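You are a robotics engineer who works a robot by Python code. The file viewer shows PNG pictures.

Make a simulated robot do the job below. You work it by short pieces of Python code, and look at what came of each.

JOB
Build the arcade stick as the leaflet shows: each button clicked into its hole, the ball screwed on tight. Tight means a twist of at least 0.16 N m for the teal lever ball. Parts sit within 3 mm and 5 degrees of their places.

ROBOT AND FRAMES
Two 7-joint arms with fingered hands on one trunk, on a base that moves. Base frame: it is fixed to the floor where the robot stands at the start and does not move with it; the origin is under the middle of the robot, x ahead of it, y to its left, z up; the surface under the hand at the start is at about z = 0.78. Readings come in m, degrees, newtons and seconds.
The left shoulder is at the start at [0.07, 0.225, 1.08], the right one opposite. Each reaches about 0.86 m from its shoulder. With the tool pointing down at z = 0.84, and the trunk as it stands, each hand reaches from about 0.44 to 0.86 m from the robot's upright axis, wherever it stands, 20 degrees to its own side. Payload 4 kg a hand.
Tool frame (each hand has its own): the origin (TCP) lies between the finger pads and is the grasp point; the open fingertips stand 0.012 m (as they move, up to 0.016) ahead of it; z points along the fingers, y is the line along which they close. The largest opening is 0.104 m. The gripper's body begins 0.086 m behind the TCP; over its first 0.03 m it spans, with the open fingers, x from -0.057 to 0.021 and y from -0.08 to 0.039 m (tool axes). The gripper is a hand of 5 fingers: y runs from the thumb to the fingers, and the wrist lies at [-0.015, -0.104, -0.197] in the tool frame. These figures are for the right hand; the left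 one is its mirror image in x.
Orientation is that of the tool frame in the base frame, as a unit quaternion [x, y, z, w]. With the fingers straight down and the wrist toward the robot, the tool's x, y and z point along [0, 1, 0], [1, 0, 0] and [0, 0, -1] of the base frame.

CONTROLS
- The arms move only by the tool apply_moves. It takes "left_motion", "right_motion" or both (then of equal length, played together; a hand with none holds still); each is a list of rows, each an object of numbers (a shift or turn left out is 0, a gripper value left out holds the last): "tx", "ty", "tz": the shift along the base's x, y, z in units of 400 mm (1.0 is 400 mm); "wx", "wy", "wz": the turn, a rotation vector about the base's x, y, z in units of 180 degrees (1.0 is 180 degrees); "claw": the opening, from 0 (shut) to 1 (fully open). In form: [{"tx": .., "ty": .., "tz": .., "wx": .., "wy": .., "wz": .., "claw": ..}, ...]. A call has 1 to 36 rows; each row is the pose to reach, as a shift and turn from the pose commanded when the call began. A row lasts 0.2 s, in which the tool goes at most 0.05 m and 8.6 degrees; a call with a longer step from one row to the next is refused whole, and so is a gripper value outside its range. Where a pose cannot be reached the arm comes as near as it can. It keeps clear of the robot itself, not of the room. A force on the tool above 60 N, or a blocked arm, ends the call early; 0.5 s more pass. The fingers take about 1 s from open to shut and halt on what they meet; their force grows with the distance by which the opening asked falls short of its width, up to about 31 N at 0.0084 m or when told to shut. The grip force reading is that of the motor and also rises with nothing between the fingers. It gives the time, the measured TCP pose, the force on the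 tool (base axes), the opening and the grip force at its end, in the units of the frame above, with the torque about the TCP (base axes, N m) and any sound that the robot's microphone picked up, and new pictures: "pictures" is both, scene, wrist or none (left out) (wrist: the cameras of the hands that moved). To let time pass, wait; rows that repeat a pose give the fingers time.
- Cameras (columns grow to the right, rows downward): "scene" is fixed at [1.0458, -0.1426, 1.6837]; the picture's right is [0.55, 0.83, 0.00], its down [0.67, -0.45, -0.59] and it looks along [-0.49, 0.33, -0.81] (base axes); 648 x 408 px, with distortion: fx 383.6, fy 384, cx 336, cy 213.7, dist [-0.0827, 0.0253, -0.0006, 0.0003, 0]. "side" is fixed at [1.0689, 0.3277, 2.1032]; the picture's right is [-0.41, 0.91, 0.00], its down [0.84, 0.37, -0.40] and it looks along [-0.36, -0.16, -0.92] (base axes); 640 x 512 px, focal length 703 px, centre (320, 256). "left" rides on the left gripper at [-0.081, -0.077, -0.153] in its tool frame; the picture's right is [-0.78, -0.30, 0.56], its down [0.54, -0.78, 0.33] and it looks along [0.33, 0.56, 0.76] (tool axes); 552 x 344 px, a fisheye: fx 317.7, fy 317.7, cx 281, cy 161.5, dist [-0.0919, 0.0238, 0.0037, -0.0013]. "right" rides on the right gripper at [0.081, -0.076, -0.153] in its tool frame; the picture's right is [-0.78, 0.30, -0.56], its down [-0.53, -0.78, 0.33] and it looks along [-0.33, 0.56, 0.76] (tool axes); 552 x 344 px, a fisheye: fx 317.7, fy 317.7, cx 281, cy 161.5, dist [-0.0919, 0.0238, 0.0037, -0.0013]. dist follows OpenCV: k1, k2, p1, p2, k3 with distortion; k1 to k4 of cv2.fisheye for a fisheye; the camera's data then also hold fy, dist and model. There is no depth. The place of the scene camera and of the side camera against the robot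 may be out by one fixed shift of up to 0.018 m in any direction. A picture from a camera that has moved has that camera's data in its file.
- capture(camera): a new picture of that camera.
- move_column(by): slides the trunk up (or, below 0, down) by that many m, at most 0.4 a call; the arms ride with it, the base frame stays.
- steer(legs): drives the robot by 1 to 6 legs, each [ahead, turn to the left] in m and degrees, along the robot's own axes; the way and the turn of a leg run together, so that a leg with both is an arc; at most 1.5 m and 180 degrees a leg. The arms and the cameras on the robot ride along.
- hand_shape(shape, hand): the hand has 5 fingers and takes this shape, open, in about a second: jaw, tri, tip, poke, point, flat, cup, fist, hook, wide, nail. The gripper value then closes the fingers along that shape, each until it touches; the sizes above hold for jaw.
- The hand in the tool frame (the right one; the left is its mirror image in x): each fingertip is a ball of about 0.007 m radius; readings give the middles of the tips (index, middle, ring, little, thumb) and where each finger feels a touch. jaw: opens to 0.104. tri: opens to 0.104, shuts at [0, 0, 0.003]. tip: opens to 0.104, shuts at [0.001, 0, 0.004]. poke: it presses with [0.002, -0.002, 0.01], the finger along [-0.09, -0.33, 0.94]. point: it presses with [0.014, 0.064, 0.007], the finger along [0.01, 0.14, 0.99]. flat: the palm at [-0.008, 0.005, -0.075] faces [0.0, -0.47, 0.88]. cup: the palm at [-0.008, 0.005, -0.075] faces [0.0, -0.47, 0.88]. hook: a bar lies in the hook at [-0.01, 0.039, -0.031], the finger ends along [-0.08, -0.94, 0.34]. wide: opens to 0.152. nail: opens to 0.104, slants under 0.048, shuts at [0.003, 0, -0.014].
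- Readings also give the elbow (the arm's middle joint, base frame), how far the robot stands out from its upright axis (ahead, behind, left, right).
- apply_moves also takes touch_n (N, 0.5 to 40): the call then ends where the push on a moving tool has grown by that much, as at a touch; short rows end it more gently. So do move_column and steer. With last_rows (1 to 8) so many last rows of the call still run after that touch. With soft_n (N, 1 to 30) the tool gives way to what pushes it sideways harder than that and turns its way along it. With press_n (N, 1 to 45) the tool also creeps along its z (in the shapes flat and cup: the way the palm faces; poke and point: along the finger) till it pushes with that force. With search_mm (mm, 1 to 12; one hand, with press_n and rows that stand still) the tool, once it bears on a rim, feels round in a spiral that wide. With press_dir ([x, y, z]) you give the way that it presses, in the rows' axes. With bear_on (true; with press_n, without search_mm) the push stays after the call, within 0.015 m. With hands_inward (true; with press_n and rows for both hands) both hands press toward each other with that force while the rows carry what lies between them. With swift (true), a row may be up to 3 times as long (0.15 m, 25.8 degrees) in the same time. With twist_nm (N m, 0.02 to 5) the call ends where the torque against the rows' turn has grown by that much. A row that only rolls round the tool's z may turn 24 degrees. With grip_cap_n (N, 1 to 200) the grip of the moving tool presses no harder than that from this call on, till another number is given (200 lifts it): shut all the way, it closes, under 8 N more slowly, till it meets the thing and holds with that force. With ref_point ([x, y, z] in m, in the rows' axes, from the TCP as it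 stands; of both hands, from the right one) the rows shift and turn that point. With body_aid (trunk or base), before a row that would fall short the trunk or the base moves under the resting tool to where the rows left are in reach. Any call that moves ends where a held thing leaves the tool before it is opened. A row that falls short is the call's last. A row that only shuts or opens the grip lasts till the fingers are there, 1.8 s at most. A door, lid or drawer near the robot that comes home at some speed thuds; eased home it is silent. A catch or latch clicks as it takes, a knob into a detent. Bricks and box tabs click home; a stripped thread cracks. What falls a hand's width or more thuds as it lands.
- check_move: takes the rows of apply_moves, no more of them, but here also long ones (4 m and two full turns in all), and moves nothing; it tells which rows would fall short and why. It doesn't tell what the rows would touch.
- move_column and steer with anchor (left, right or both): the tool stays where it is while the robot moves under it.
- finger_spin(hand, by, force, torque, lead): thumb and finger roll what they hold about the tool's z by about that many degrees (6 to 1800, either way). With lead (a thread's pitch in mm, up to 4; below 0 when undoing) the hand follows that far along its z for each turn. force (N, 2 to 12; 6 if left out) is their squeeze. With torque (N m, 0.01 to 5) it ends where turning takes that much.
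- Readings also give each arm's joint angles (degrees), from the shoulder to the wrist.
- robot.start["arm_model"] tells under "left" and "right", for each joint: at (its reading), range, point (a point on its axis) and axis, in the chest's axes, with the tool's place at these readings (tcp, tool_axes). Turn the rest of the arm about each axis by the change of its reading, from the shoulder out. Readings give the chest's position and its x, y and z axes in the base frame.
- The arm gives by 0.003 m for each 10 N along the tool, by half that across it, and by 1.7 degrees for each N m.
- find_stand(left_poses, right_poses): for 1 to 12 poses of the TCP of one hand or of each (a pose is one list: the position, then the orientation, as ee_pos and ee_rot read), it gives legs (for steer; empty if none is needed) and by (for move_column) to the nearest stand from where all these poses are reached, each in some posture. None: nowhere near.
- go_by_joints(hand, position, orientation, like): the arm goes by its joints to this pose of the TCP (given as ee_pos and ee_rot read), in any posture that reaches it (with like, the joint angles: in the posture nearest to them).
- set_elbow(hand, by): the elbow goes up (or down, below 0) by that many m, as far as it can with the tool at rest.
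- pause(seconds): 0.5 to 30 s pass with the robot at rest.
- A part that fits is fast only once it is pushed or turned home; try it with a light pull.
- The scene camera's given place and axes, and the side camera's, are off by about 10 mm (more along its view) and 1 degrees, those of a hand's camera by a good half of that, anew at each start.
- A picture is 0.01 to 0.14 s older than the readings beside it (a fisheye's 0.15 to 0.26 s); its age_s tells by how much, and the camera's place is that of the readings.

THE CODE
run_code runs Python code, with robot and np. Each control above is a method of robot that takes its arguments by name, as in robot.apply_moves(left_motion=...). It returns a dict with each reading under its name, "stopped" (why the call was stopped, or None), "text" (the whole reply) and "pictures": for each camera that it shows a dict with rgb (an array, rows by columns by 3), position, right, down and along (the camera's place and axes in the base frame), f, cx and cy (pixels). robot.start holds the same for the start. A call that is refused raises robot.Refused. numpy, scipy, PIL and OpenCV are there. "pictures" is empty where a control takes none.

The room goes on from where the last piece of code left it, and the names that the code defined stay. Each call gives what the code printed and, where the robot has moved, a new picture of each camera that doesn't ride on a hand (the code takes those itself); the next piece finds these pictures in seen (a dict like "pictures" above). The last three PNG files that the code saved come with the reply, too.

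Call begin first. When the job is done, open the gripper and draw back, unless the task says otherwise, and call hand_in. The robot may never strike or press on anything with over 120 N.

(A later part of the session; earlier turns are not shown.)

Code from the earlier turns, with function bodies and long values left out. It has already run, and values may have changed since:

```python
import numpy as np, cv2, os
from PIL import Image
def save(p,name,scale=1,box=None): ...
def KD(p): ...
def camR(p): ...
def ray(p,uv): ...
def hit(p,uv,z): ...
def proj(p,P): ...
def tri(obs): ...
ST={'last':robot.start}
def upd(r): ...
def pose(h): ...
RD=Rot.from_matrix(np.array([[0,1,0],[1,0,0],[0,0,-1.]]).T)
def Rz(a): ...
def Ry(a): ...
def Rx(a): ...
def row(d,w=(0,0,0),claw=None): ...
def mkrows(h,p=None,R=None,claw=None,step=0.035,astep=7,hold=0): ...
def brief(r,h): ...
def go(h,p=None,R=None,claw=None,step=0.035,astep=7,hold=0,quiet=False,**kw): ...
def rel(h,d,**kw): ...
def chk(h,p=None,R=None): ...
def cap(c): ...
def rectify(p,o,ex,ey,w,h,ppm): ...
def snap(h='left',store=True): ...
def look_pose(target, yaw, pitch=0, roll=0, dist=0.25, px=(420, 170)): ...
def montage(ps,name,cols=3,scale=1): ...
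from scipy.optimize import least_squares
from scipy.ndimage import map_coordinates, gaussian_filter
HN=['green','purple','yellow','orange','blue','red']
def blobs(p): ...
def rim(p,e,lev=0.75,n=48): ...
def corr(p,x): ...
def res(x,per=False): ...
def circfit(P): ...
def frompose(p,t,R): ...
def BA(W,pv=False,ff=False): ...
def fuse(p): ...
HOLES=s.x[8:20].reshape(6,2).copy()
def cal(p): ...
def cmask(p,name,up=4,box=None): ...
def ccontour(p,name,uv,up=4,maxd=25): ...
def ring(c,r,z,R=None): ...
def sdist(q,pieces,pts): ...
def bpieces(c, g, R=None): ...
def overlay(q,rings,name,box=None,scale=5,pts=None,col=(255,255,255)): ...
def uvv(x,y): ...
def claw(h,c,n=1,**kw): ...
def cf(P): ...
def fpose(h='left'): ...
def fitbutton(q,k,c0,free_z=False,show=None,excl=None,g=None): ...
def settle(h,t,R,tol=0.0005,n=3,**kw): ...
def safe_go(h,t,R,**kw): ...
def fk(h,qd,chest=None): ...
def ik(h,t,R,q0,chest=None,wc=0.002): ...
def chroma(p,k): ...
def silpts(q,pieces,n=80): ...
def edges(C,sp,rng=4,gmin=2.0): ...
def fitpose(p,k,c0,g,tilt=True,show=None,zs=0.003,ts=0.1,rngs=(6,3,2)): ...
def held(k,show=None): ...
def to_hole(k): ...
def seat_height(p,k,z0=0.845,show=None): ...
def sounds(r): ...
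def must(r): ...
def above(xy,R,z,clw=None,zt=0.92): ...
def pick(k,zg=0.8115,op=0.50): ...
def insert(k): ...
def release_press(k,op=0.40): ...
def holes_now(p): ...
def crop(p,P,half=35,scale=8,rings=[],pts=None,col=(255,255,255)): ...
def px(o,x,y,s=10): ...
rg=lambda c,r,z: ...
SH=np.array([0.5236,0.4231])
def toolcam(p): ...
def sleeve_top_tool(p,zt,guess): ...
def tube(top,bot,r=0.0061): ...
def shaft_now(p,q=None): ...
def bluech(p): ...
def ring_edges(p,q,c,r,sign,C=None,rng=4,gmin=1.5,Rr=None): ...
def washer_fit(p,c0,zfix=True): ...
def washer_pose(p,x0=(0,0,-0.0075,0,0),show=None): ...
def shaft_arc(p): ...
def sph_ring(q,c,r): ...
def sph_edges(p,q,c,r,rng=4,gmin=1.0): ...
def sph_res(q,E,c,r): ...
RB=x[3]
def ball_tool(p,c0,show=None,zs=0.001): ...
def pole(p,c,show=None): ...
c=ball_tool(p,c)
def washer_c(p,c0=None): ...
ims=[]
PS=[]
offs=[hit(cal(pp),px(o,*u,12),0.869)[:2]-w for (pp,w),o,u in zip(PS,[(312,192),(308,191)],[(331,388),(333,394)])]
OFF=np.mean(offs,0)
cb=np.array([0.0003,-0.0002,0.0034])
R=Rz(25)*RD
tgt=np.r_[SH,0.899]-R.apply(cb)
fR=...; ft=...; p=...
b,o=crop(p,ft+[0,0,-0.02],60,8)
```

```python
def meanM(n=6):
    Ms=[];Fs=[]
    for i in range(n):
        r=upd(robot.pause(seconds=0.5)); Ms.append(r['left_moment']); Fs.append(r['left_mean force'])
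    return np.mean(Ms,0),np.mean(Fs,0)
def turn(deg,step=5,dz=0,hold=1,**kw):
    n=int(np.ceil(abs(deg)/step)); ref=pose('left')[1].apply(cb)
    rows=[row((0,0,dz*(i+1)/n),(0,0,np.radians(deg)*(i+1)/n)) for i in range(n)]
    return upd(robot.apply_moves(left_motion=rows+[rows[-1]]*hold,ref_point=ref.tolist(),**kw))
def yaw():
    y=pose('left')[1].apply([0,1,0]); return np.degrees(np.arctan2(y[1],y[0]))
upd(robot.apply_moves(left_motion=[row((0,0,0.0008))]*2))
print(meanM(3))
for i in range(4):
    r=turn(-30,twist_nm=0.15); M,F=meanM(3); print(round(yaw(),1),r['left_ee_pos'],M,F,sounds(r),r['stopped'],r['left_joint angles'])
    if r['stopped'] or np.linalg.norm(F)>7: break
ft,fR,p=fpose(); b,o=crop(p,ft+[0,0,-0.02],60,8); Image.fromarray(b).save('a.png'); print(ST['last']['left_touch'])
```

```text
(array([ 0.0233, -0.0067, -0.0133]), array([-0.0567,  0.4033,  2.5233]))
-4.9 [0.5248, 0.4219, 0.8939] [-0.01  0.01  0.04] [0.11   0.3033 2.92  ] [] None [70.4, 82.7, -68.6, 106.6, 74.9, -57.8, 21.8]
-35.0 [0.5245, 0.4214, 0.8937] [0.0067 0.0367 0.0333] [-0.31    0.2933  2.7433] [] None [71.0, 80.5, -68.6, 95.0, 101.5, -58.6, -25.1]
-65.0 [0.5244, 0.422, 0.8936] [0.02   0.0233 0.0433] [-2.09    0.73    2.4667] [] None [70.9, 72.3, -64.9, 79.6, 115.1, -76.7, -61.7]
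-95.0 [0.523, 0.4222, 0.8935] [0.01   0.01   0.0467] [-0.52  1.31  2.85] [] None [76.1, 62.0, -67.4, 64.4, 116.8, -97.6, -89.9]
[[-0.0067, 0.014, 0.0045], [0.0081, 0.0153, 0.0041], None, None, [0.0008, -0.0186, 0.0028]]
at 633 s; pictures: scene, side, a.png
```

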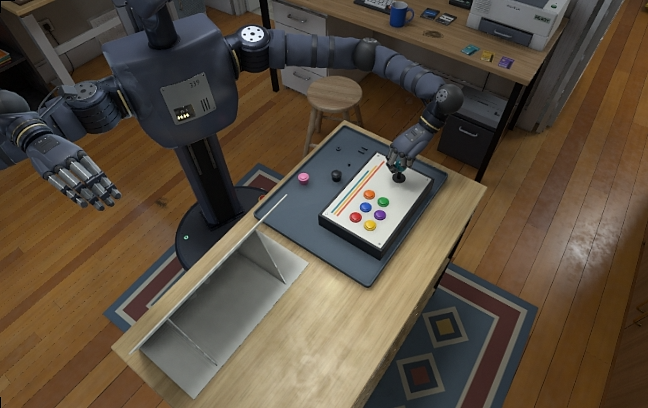

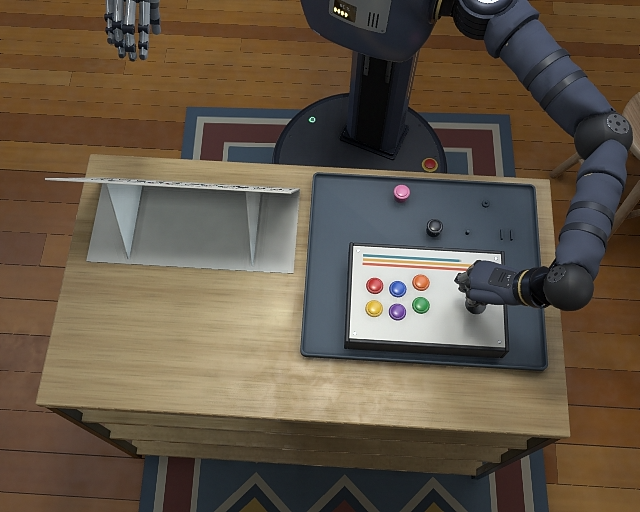

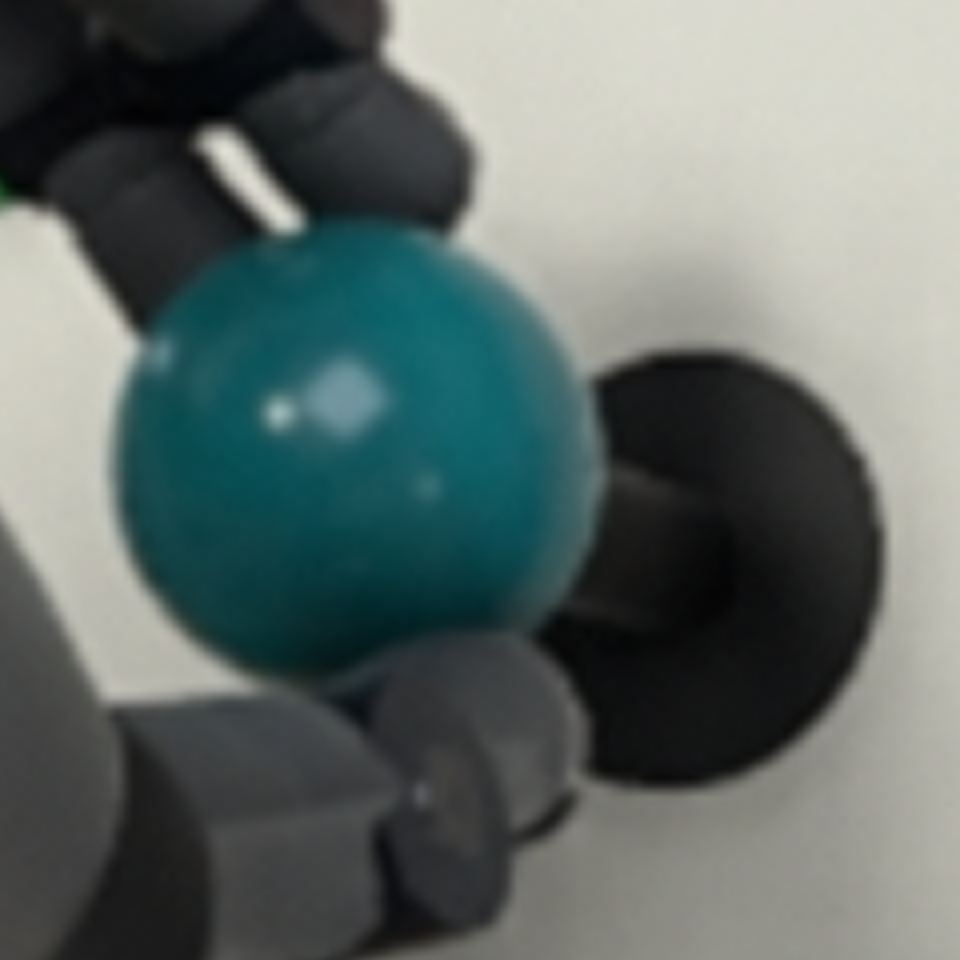

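```python
for i in range(3):
    r=upd(robot.apply_moves(left_motion=[row((0,0,0.001))]*3)); print(r['left_ee_pos'],r['left_mean force'],r['stopped'])
    if r['left_mean force'][2]<-1.5: break
assert r['left_mean force'][2]<-0.8
upd(robot.apply_moves(left_motion=[row((0,0,-0.001))]*2))
r=claw('left',0.45,2); print(sounds(r),r.get('left_touch'))
def ball_world(p,z0):
    q=cal(p); C=gaussian_filter(p['rgb'].astype(float),(0.5,0.5,0)); c=np.r_[SH,z0]
    w=washer_c(p)+OFF; c[:2]=w
    for rng in(5,3):
        E=sph_edges(p,q,c,RB,rng,1.5)
        s=least_squares(lambda x:sph_res(q,E,np.r_[w,x[0]],x[1]),[c[2],RB],loss='soft_l1',f_scale=0.3,x_scale=.001); c[2]=s.x[0]
    return c,s.x[1]
ft,fR,p=fpose(); print(ft,ball_world(p,0.89))
r=turn(120,step=8); brief(r,'left')
ft,fR,p=fpose(); c,rr=ball_world(p,0.89); print(ft,c,rr,fR.inv().apply(c-ft)*1000)
b,o=crop(p,ft+[0,0,-0.02],60,8,[sph_ring(cal(p),c,RB)]); Image.fromarray(b).save('a.png')
```

```text
[0.5234, 0.4222, 0.8937] [-2.9, -0.32, 0.96] None
[0.5234, 0.4225, 0.894] [-1.15, 0.77, -0.95] None
[0.5237, 0.4227, 0.8935] [-1.6, -0.22, -1.98] None
[] None
[0.5239 0.4224 0.8945] (array([0.524 , 0.423 , 0.8902]), np.float64(0.016969767925755896))
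left t 642.1 pos [0.5237 0.4219 0.8947] rot [ 0.538  0.843  0.    -0.001] F [-0.7, 0.9, 0.1] M [-0.03, 0.04, 0.01] w 0.0465 gf 0.0 stopped None
   > left joints allow a turn about the tool's z of: [200.0, -130.0]
[0.5239 0.4229 0.8946] [0.524  0.4231 0.8905] 0.017029448820763737 [0.1214 0.1591 4.0811]
at 643 s; pictures: scene, side, a.png
```

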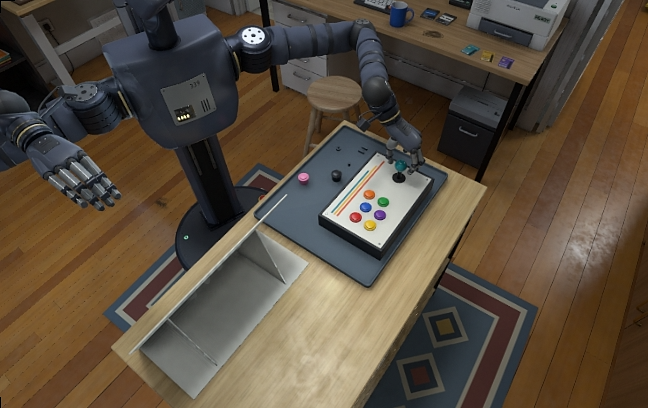

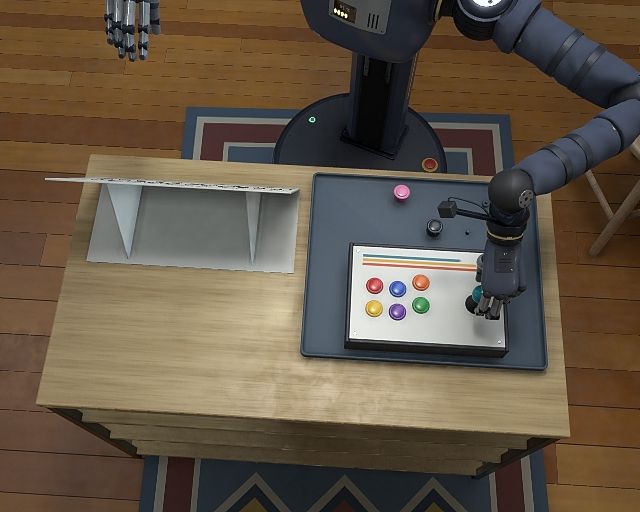

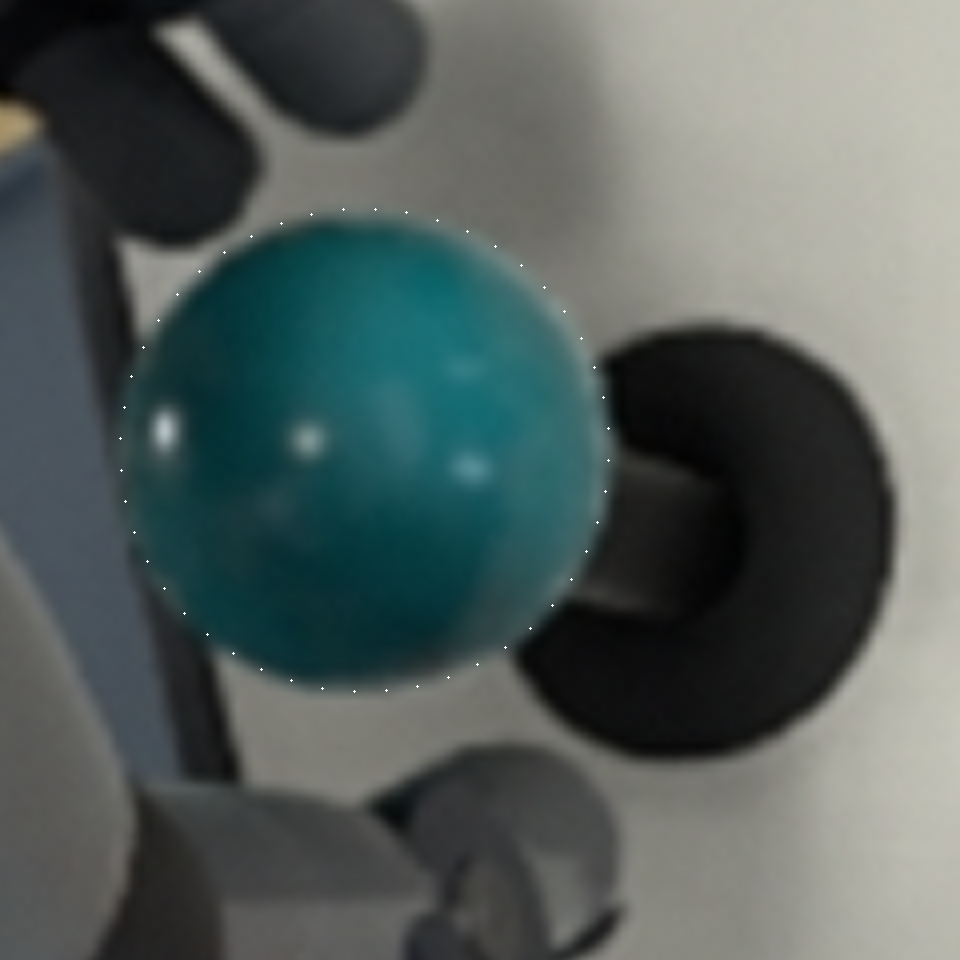

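```python
BZ=[0.8903]; TOT=[120.0]
def recentre(y0=25):
    R=Rz(y0)*RD
    if abs(yaw()-y0)>2: turn(y0-yaw(),step=8)
    for i in range(3):
        ft,fR,p=fpose(); c,rr=ball_world(p,BZ[-1]); e=fR.inv().apply(c-ft)-cb; w=(R*fR.inv()).as_rotvec()
        if (np.linalg.norm(e)<0.0008 and np.linalg.norm(w)<0.01) or i==2: break
        upd(robot.apply_moves(left_motion=[row(fR.apply(e)*0.8,w*0.8)]*2))
    BZ.append(c[2]); return c,e
def stroke(deg=120,cap_=8,tw=0.12,y0=25,step=5):
    c,e=recentre(y0)
    r=claw('left',0.0,1,grip_cap_n=cap_); y1=yaw(); F0=r['left_mean force']
    r=turn(-deg,step=step,dz=-0.0004*deg/120,twist_nm=tw); s_=sounds(r); M,F=meanM(3); TOT.append(y1-yaw())
    print('z',round(c[2],4),'e',(e*1000).round(1),'F0',F0,'turned',round(TOT[-1],1),'M',M,'F',F,'w',r['left_width'],s_,r['stopped'])
    return r,M
for i in range(3):
    r,M=stroke()
    if r['stopped'] or M[2]>0.1: break
    claw('left',0.45,2)
```

```text
z 0.8905 e [-0.1  0.1  0.6] F0 [0.45, -0.03, 0.17] turned 119.5 M [ 0.0133 -0.0133  0.0267] F [-0.51   -0.18    0.5367] w 0.0252 [] None
z 0.8903 e [ 0.1  0.1 -0.4] F0 [0.04, 0.01, -0.05] turned 119.9 M [0.     0.0267 0.04  ] F [-3.41    0.5867 -0.2433] w 0.0248 [] None
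z 0.8899 e [-0.   0.2  0.6] F0 [0.24, -0.09, 0.21] turned 119.6 M [-0.04    0.01    0.0367] F [-0.8267  0.03    0.2767] w 0.025 [] None
at 685 s; pictures: scene, side
```

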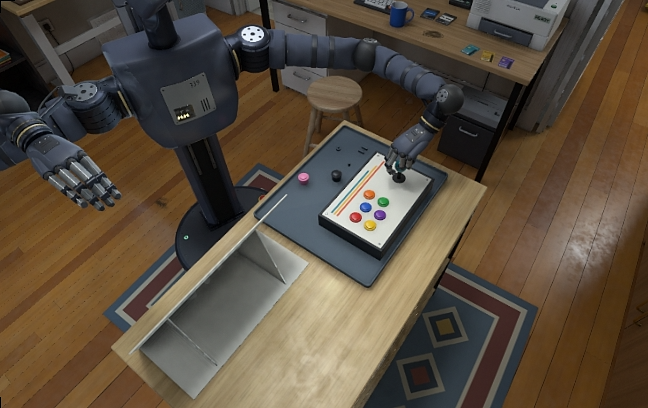

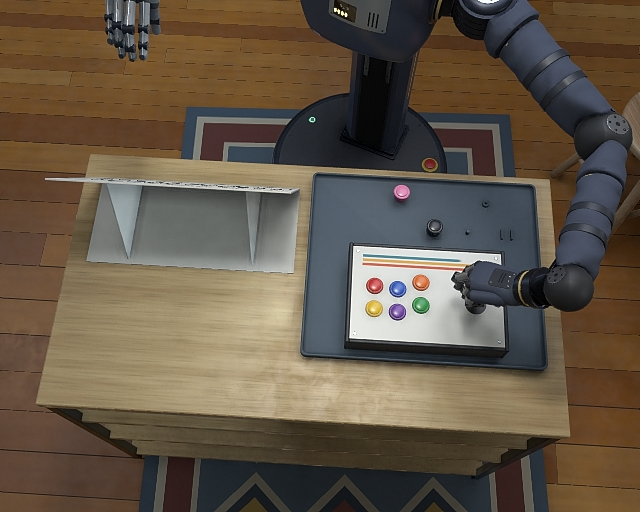

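```python
for i in range(7):
    r,M=stroke()
    if r['stopped'] or M[2]>0.085 or sounds(r): break
    claw('left',0.45,2)
print(sum(TOT))
```

```text
z 0.8896 e [ 0.2 -0.  -0.4] F0 [0.25, -0.22, 0.11] turned 120.2 M [0.0167 0.0067 0.0267] F [-3.1567 -0.1767  0.0067] w 0.0256 [] None
z 0.8894 e [ 0.4 -0.4 -0. ] F0 [0.35, 0.12, 0.35] turned 120.0 M [-0.02    0.01    0.0033] F [-1.8833 -1.8133  2.3   ] w 0.0274 [] None
z 0.8887 e [ 0.4 -0.1 -0.1] F0 [0.49, 0.08, -0.02] turned 120.4 M [0.0067 0.0233 0.04  ] F [-2.6967 -0.3467  0.2667] w 0.0269 [] None
z 0.8885 e [-0.  -0.1  0.4] F0 [0.53, 0.17, 0.03] turned 119.8 M [-0.0333  0.0133  0.0233] F [-2.0567  0.02    0.1933] w 0.0261 [] None
z 0.888 e [-0.4 -0.1  0.1] F0 [0.55, -0.05, 0.04] turned 119.8 M [-0.04    0.0033  0.0133] F [-1.3967 -1.3367 -0.1233] w 0.0273 [] None
z 0.8877 e [-0.4  0.   0.3] F0 [0.21, 0.26, 0.26] turned 119.7 M [-0.01    0.01    0.0267] F [-1.0667 -0.48    0.4533] w 0.0272 [] None
z 0.8875 e [ 0.1 -0.4  0.6] F0 [0.43, 0.01, -0.06] turned 120.3 M [ 0.0167 -0.0167  0.01  ] F [-2.79    0.4833  0.5133] w 0.0267 [] None
1319.2108794147518
at 789 s; pictures: scene, side
```

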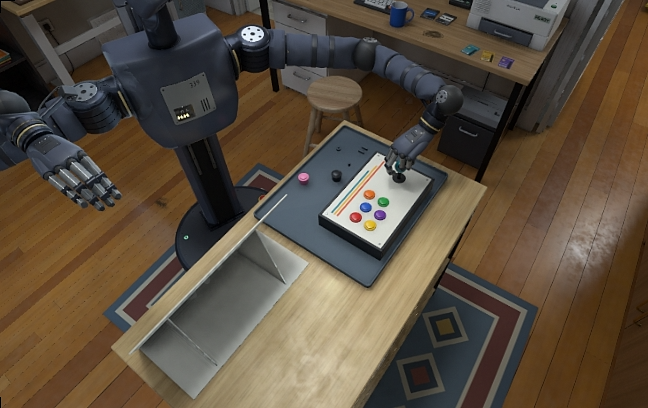

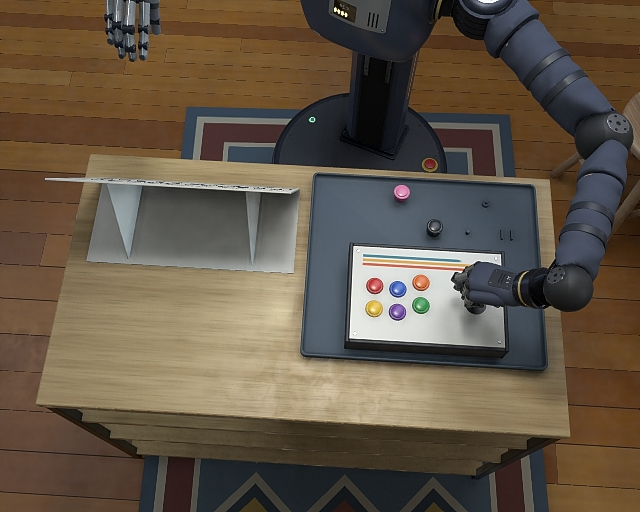

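```python
for i in range(7):
    r,M=stroke(step=3.5)
    if r['stopped'] or M[2]>0.085 or sounds(r): break
    claw('left',0.45,2)
print(sum(TOT))
```

```text
z 0.8874 e [ 0.1 -0.3 -1.4] F0 [-0.14, -0.22, 0.02] turned 120.2 M [-0.02   -0.0133  0.0267] F [-3.4267  0.32    0.15  ] w 0.0267 [] None
z 0.8869 e [-0.2 -0.6 -0.1] F0 [0.19, 0.11, -0.1] turned 120.0 M [ 0.0033 -0.01    0.0433] F [-4.0833 -1.0967  0.0867] w 0.0257 [] None
z 0.8867 e [ 0.6 -0.4  0.5] F0 [0.56, 0.21, 0.08] turned 120.2 M [0.     0.0167 0.0133] F [-4.0733 -0.8167  0.0767] w 0.0242 [] None
z 0.8863 e [0.4 0.1 0.4] F0 [0.27, -0.06, -0.04] turned 108.4 M [0.0033 0.0033 0.13  ] F [-2.03   -0.4867 -3.9467] w 0.0254 [] stopped in row 33 (left hand): the torque grew by the amount asked; the commanded pose is now the measured one
1787.9742076293635
at 859 s; pictures: scene, side
```

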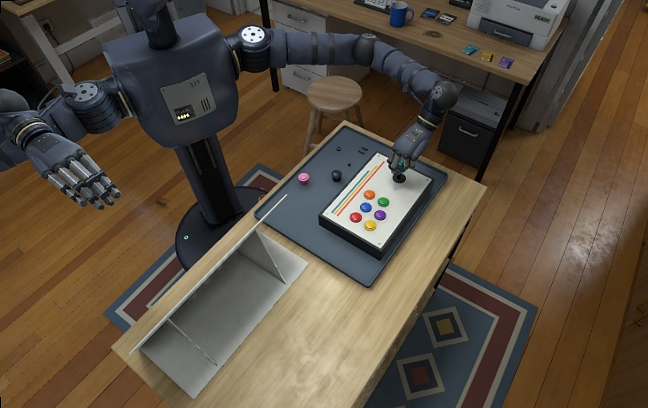

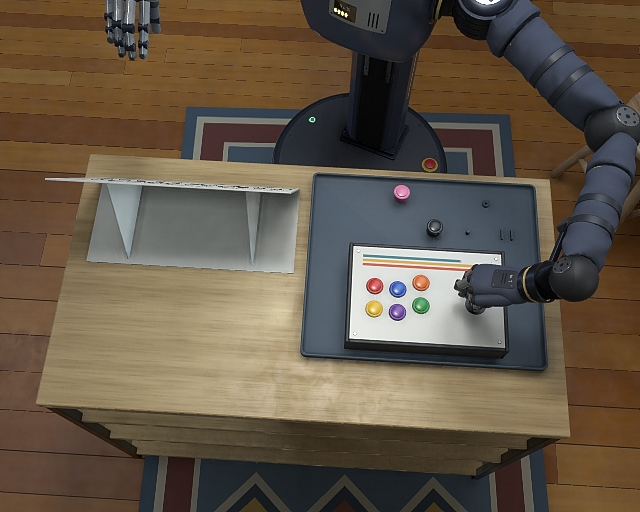

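```python
claw('left',0.45,2)
c,e=recentre(10); print(c,e)
M0,F0=meanM(12); print('baseline',M0,F0)
side_before=cap('side')
r=claw('left',0.0,1,grip_cap_n=16); brief(r,'left')
M,F=meanM(6); print('gripped',M,F); y1=yaw(); LOG=[]
for i in range(25):
    r=turn(-2,step=1,hold=1); s_=sounds(r); M,F=meanM(5); T=M[2]-M0[2]; LOG.append((y1-yaw(),T))
    print(round(y1-yaw(),1),round(T,3),F,ST['last']['left_grip_force'],s_,r['stopped'])
    if T>0.205 or s_ or r['stopped']: break
M,F=meanM(12); print('final',M-M0,F,ST['last']['left_touch'])
```

```text
[0.525  0.4243 0.8857] [0.0009 0.0001 0.0003]
baseline [ 0.0033 -0.0067  0.0025] [0.0758 0.1058 0.0192]
left t 874.6 pos [0.5251 0.4241 0.8898] rot [ 0.642  0.766  0.    -0.002] F [0.3, -2.6, -0.2] M [-0.04, -0.01, 0.0] w 0.0258 gf 14.2 stopped None
   > left_mean force: [0.48, -0.32, 0.25]
   > left_touch: [[-0.0077, 0.0136, 0.0041], [0.0087, 0.0152, 0.0039], -, -, [0.0008, -0.0177, 0.0028]]
   > right_mean force: [0.03, -0.1, -0.2]
   > left joints allow a turn about the tool's z of: [190.0, -140.0]
gripped [-0.0133 -0.0167 -0.0033] [ 0.5   -3.32   0.045]
1.8 0.102 [ 0.91  -3.238 -0.468] 16.1 [] None
3.7 0.164 [ 0.66  -3.462 -0.19 ] 16.2 [] None
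5.8 0.133 [ 0.504 -3.708  0.264] 16.0 [] None
7.8 0.192 [-0.038 -3.076  0.052] 16.1 [] None
9.6 0.214 [-0.972 -2.444 -0.116] 16.0 [] None
final [-0.0025  0.045   0.2075] [-1.0083 -2.825  -0.0825] [[-0.0068, 0.0138, 0.0038], [0.0078, 0.0149, 0.0039], None, None, [0.0011, -0.0181, 0.0032]]
at 900 s; pictures: scene, side
```

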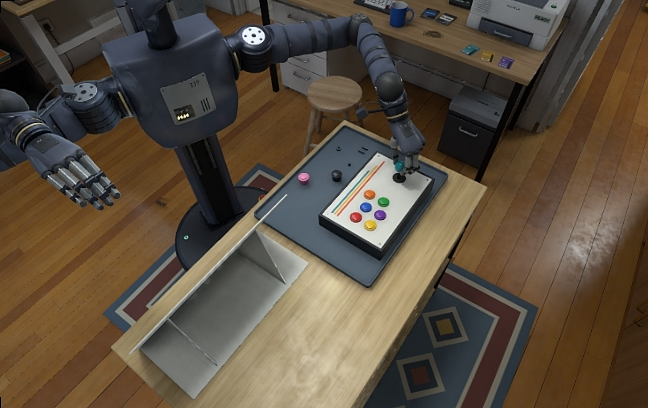

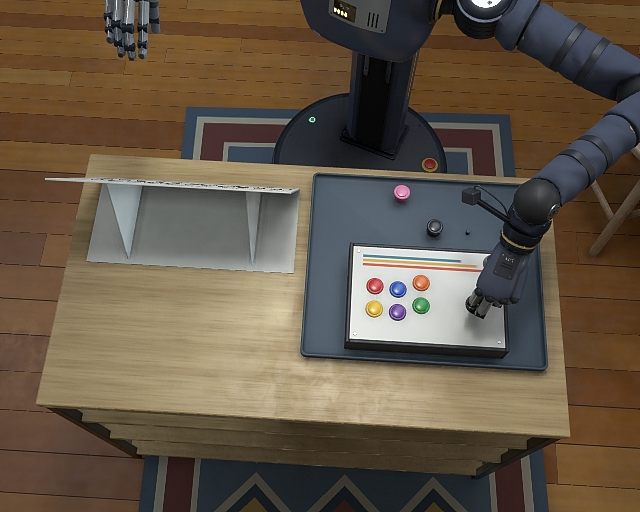

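```python
for i in range(3):
    r=turn(-1,step=1,hold=1); s_=sounds(r); M,F=meanM(10); T=M[2]-M0[2]
    print(round(y1-yaw(),1),round(T,3),F,s_,r['stopped'])
    if T>0.222 or s_ or r['stopped']: break
r=claw('left',0.5,2); print(sounds(r),r['stopped'],r.get('left_touch'))
ft,fR,p=fpose(); print(ball_world(p,0.886))
must(rel('left',[0,0,0.06],step=0.01,quiet=True))
```

```text
10.9 0.222 [ 0.45  -3.243 -0.071] [] None
[] None None
(array([0.5258, 0.4235, 0.8858]), np.float64(0.017007187288645434))
at 910 s; pictures: scene, side
```

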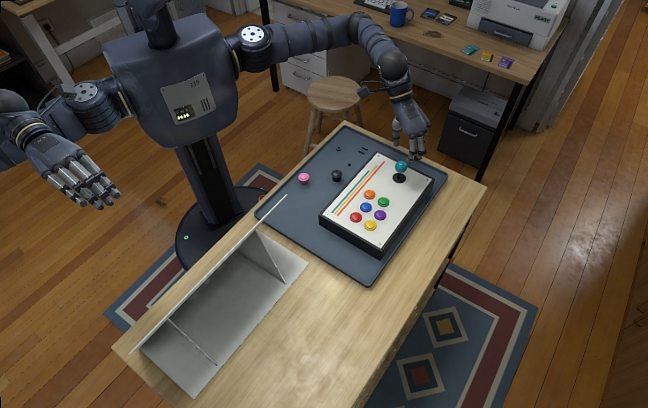

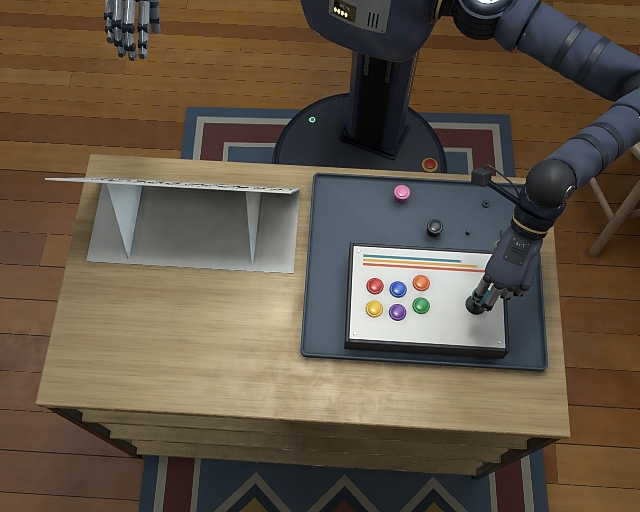

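```python
claw('left',1.0)
must(safe_go('left',[0.52,0.42,1.0],RD,quiet=True,hold=1)); p=snap(store=False); save(p,'a.png',3.2,(200,0,552,344))
for k in HN: print(k,seat_height(p,k,0.841)-np.r_[HOLES[HN.index(k)],0])
t,R=look_pose((0.55,0.35,0.85),-25,-35,0,0.33,(400,170)); t[2]=max(t[2],0.96); print(t)
must(safe_go('left',t,R,quiet=True,hold=1)); p=snap(store=False); save(p,'b.png',3.2,(200,0,552,344))
```

```text
green [0.0002 0.0005 0.8436]
purple [0.0002 0.0003 0.8431]
yellow [0.0002 0.0003 0.8431]
orange [0.0016 0.0003 0.838 ]
blue [0.0009 0.0002 0.841 ]
red [0.0005 0.0001 0.8416]
[0.4629 0.4662 0.96  ]
at 925 s; pictures: scene, side, a.png, b.png
```

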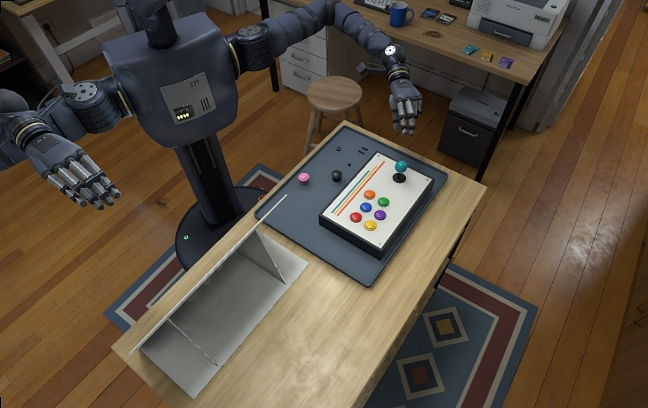

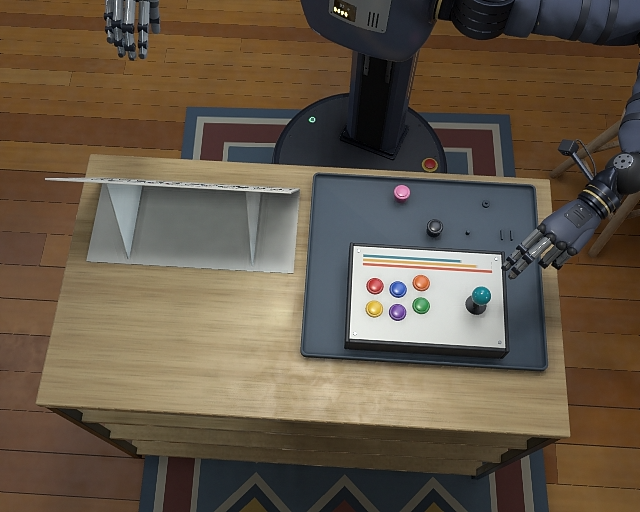

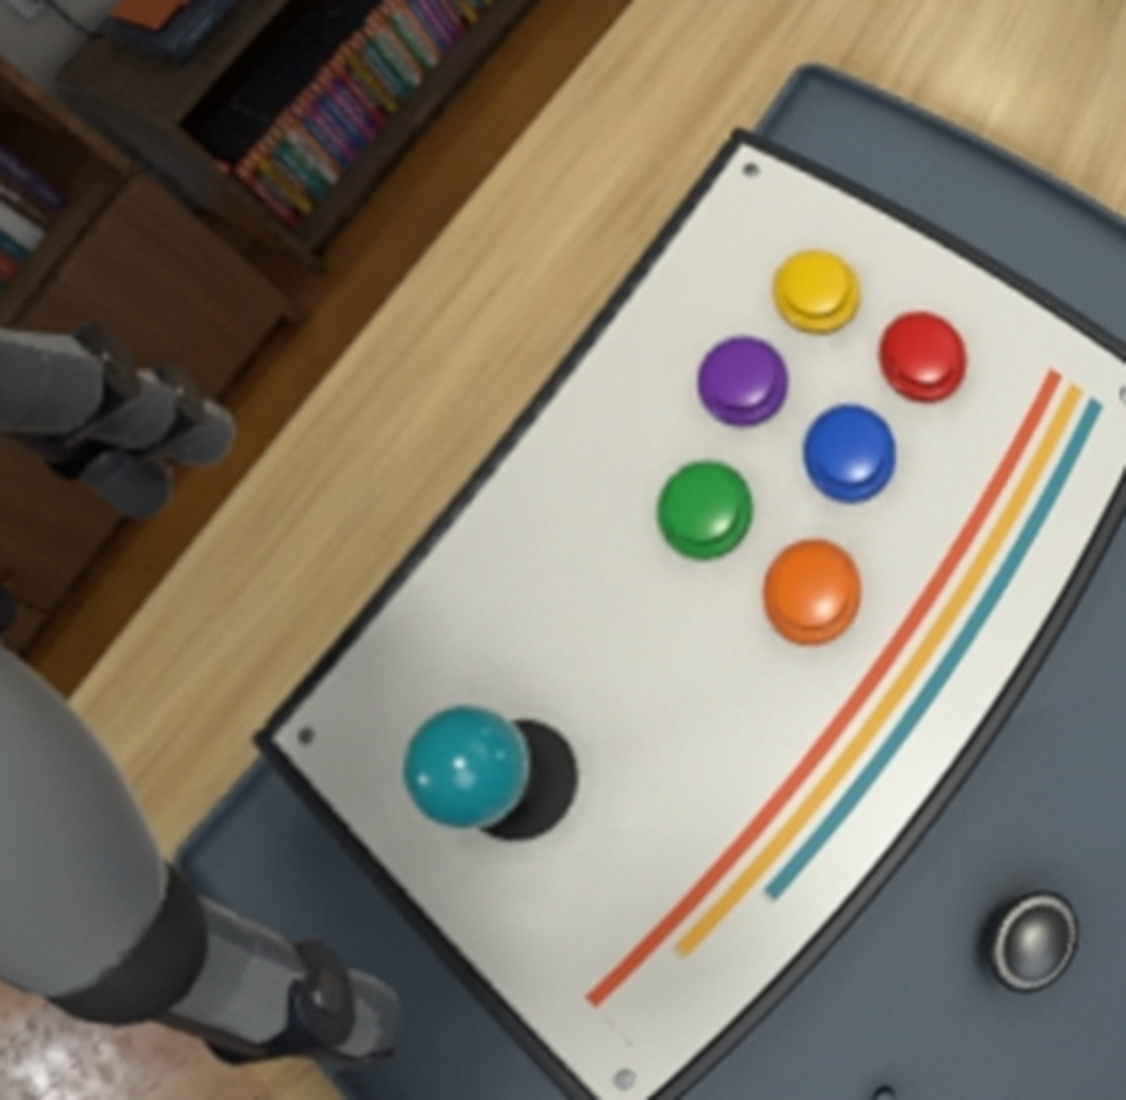

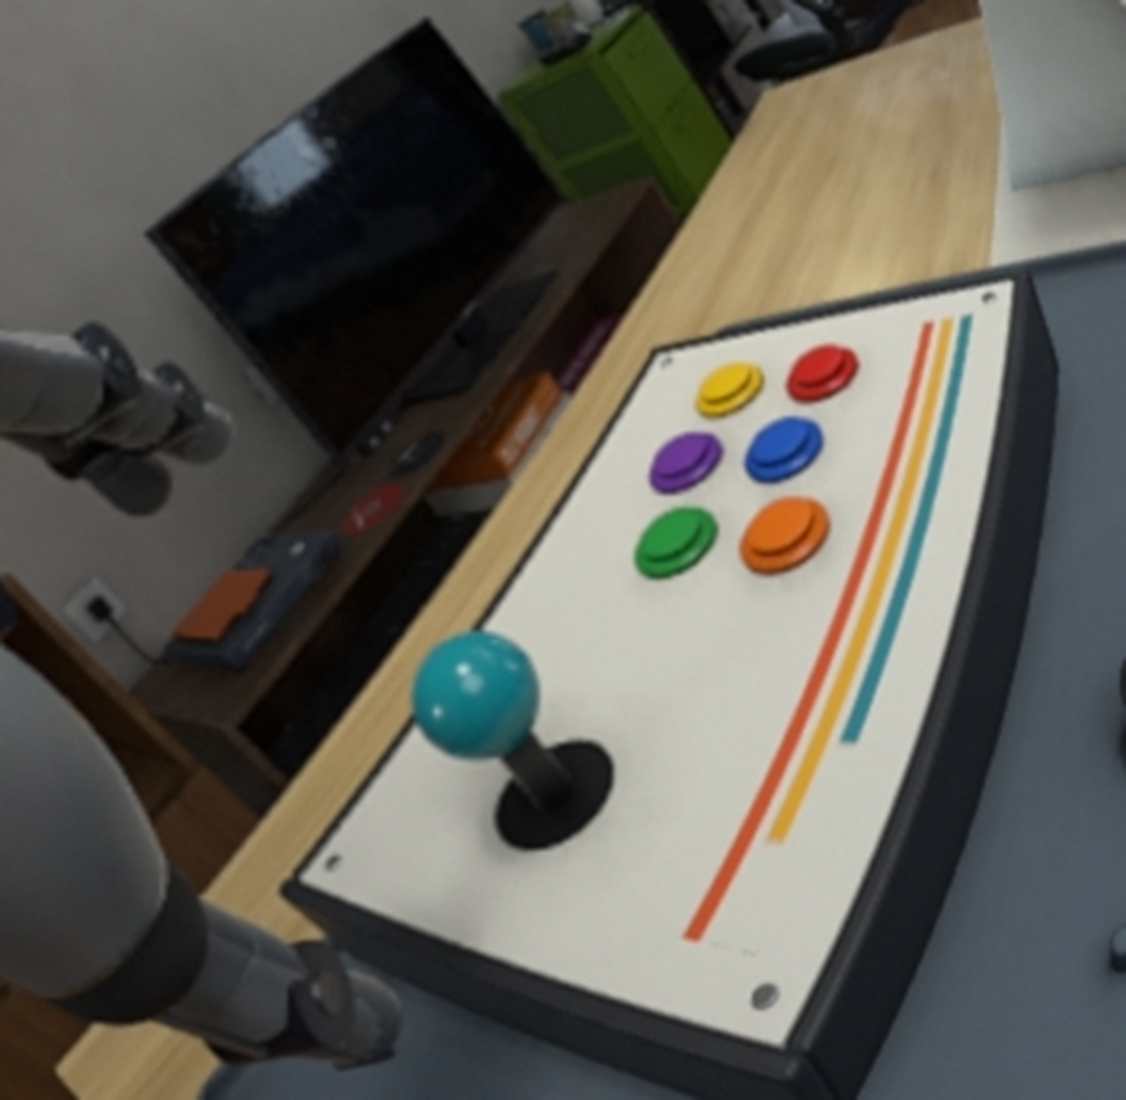

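```python
must(safe_go('left',[0.40,0.50,1.09],Rz(-10)*RD,hold=2))
upd(robot.pause(seconds=2))
sd=cap('side'); save(sd,'a.png',4,(290,160,570,380))
```

```text
left t 929.6 pos [0.4002 0.5007 1.0896] rot [0.767 0.642 0.    0.   ] F [-0.2, 0.0, 0.0] M [-0.02, -0.02, -0.03] w 0.0942 gf 0.0 stopped None
   > left_mean force: [-0.02, 0.17, 0.09]
   > right_mean force: [0.35, -0.01, 0.07]
   > left joints allow a turn about the tool's z of: [60.0, -60.0]
at 933 s; pictures: scene, side, a.png
```

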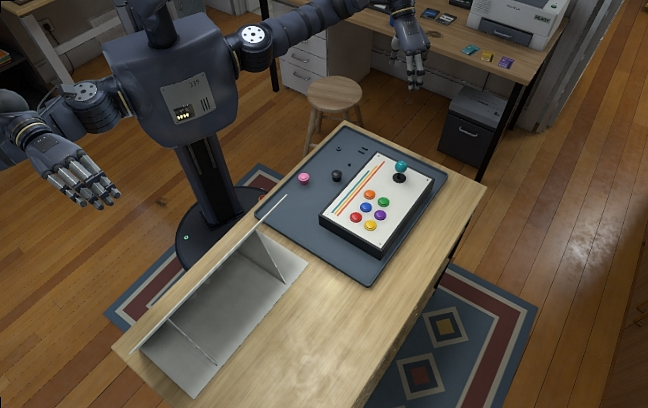

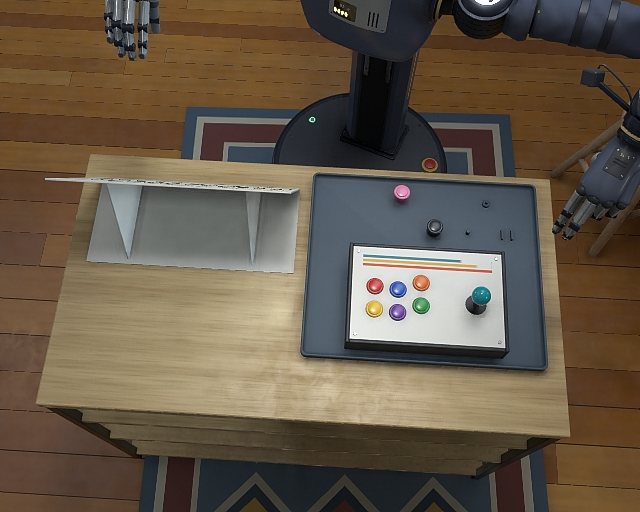

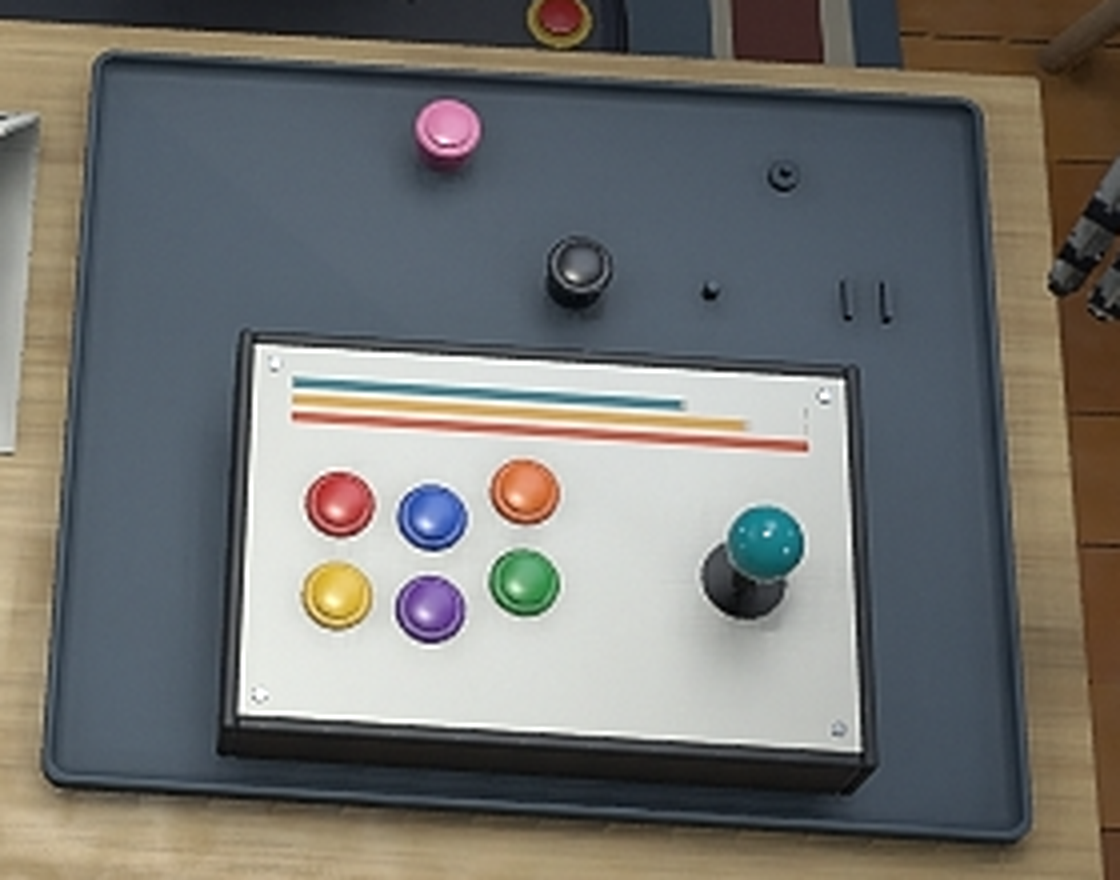

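Request:
hand_in()

```text
Handed in.
```

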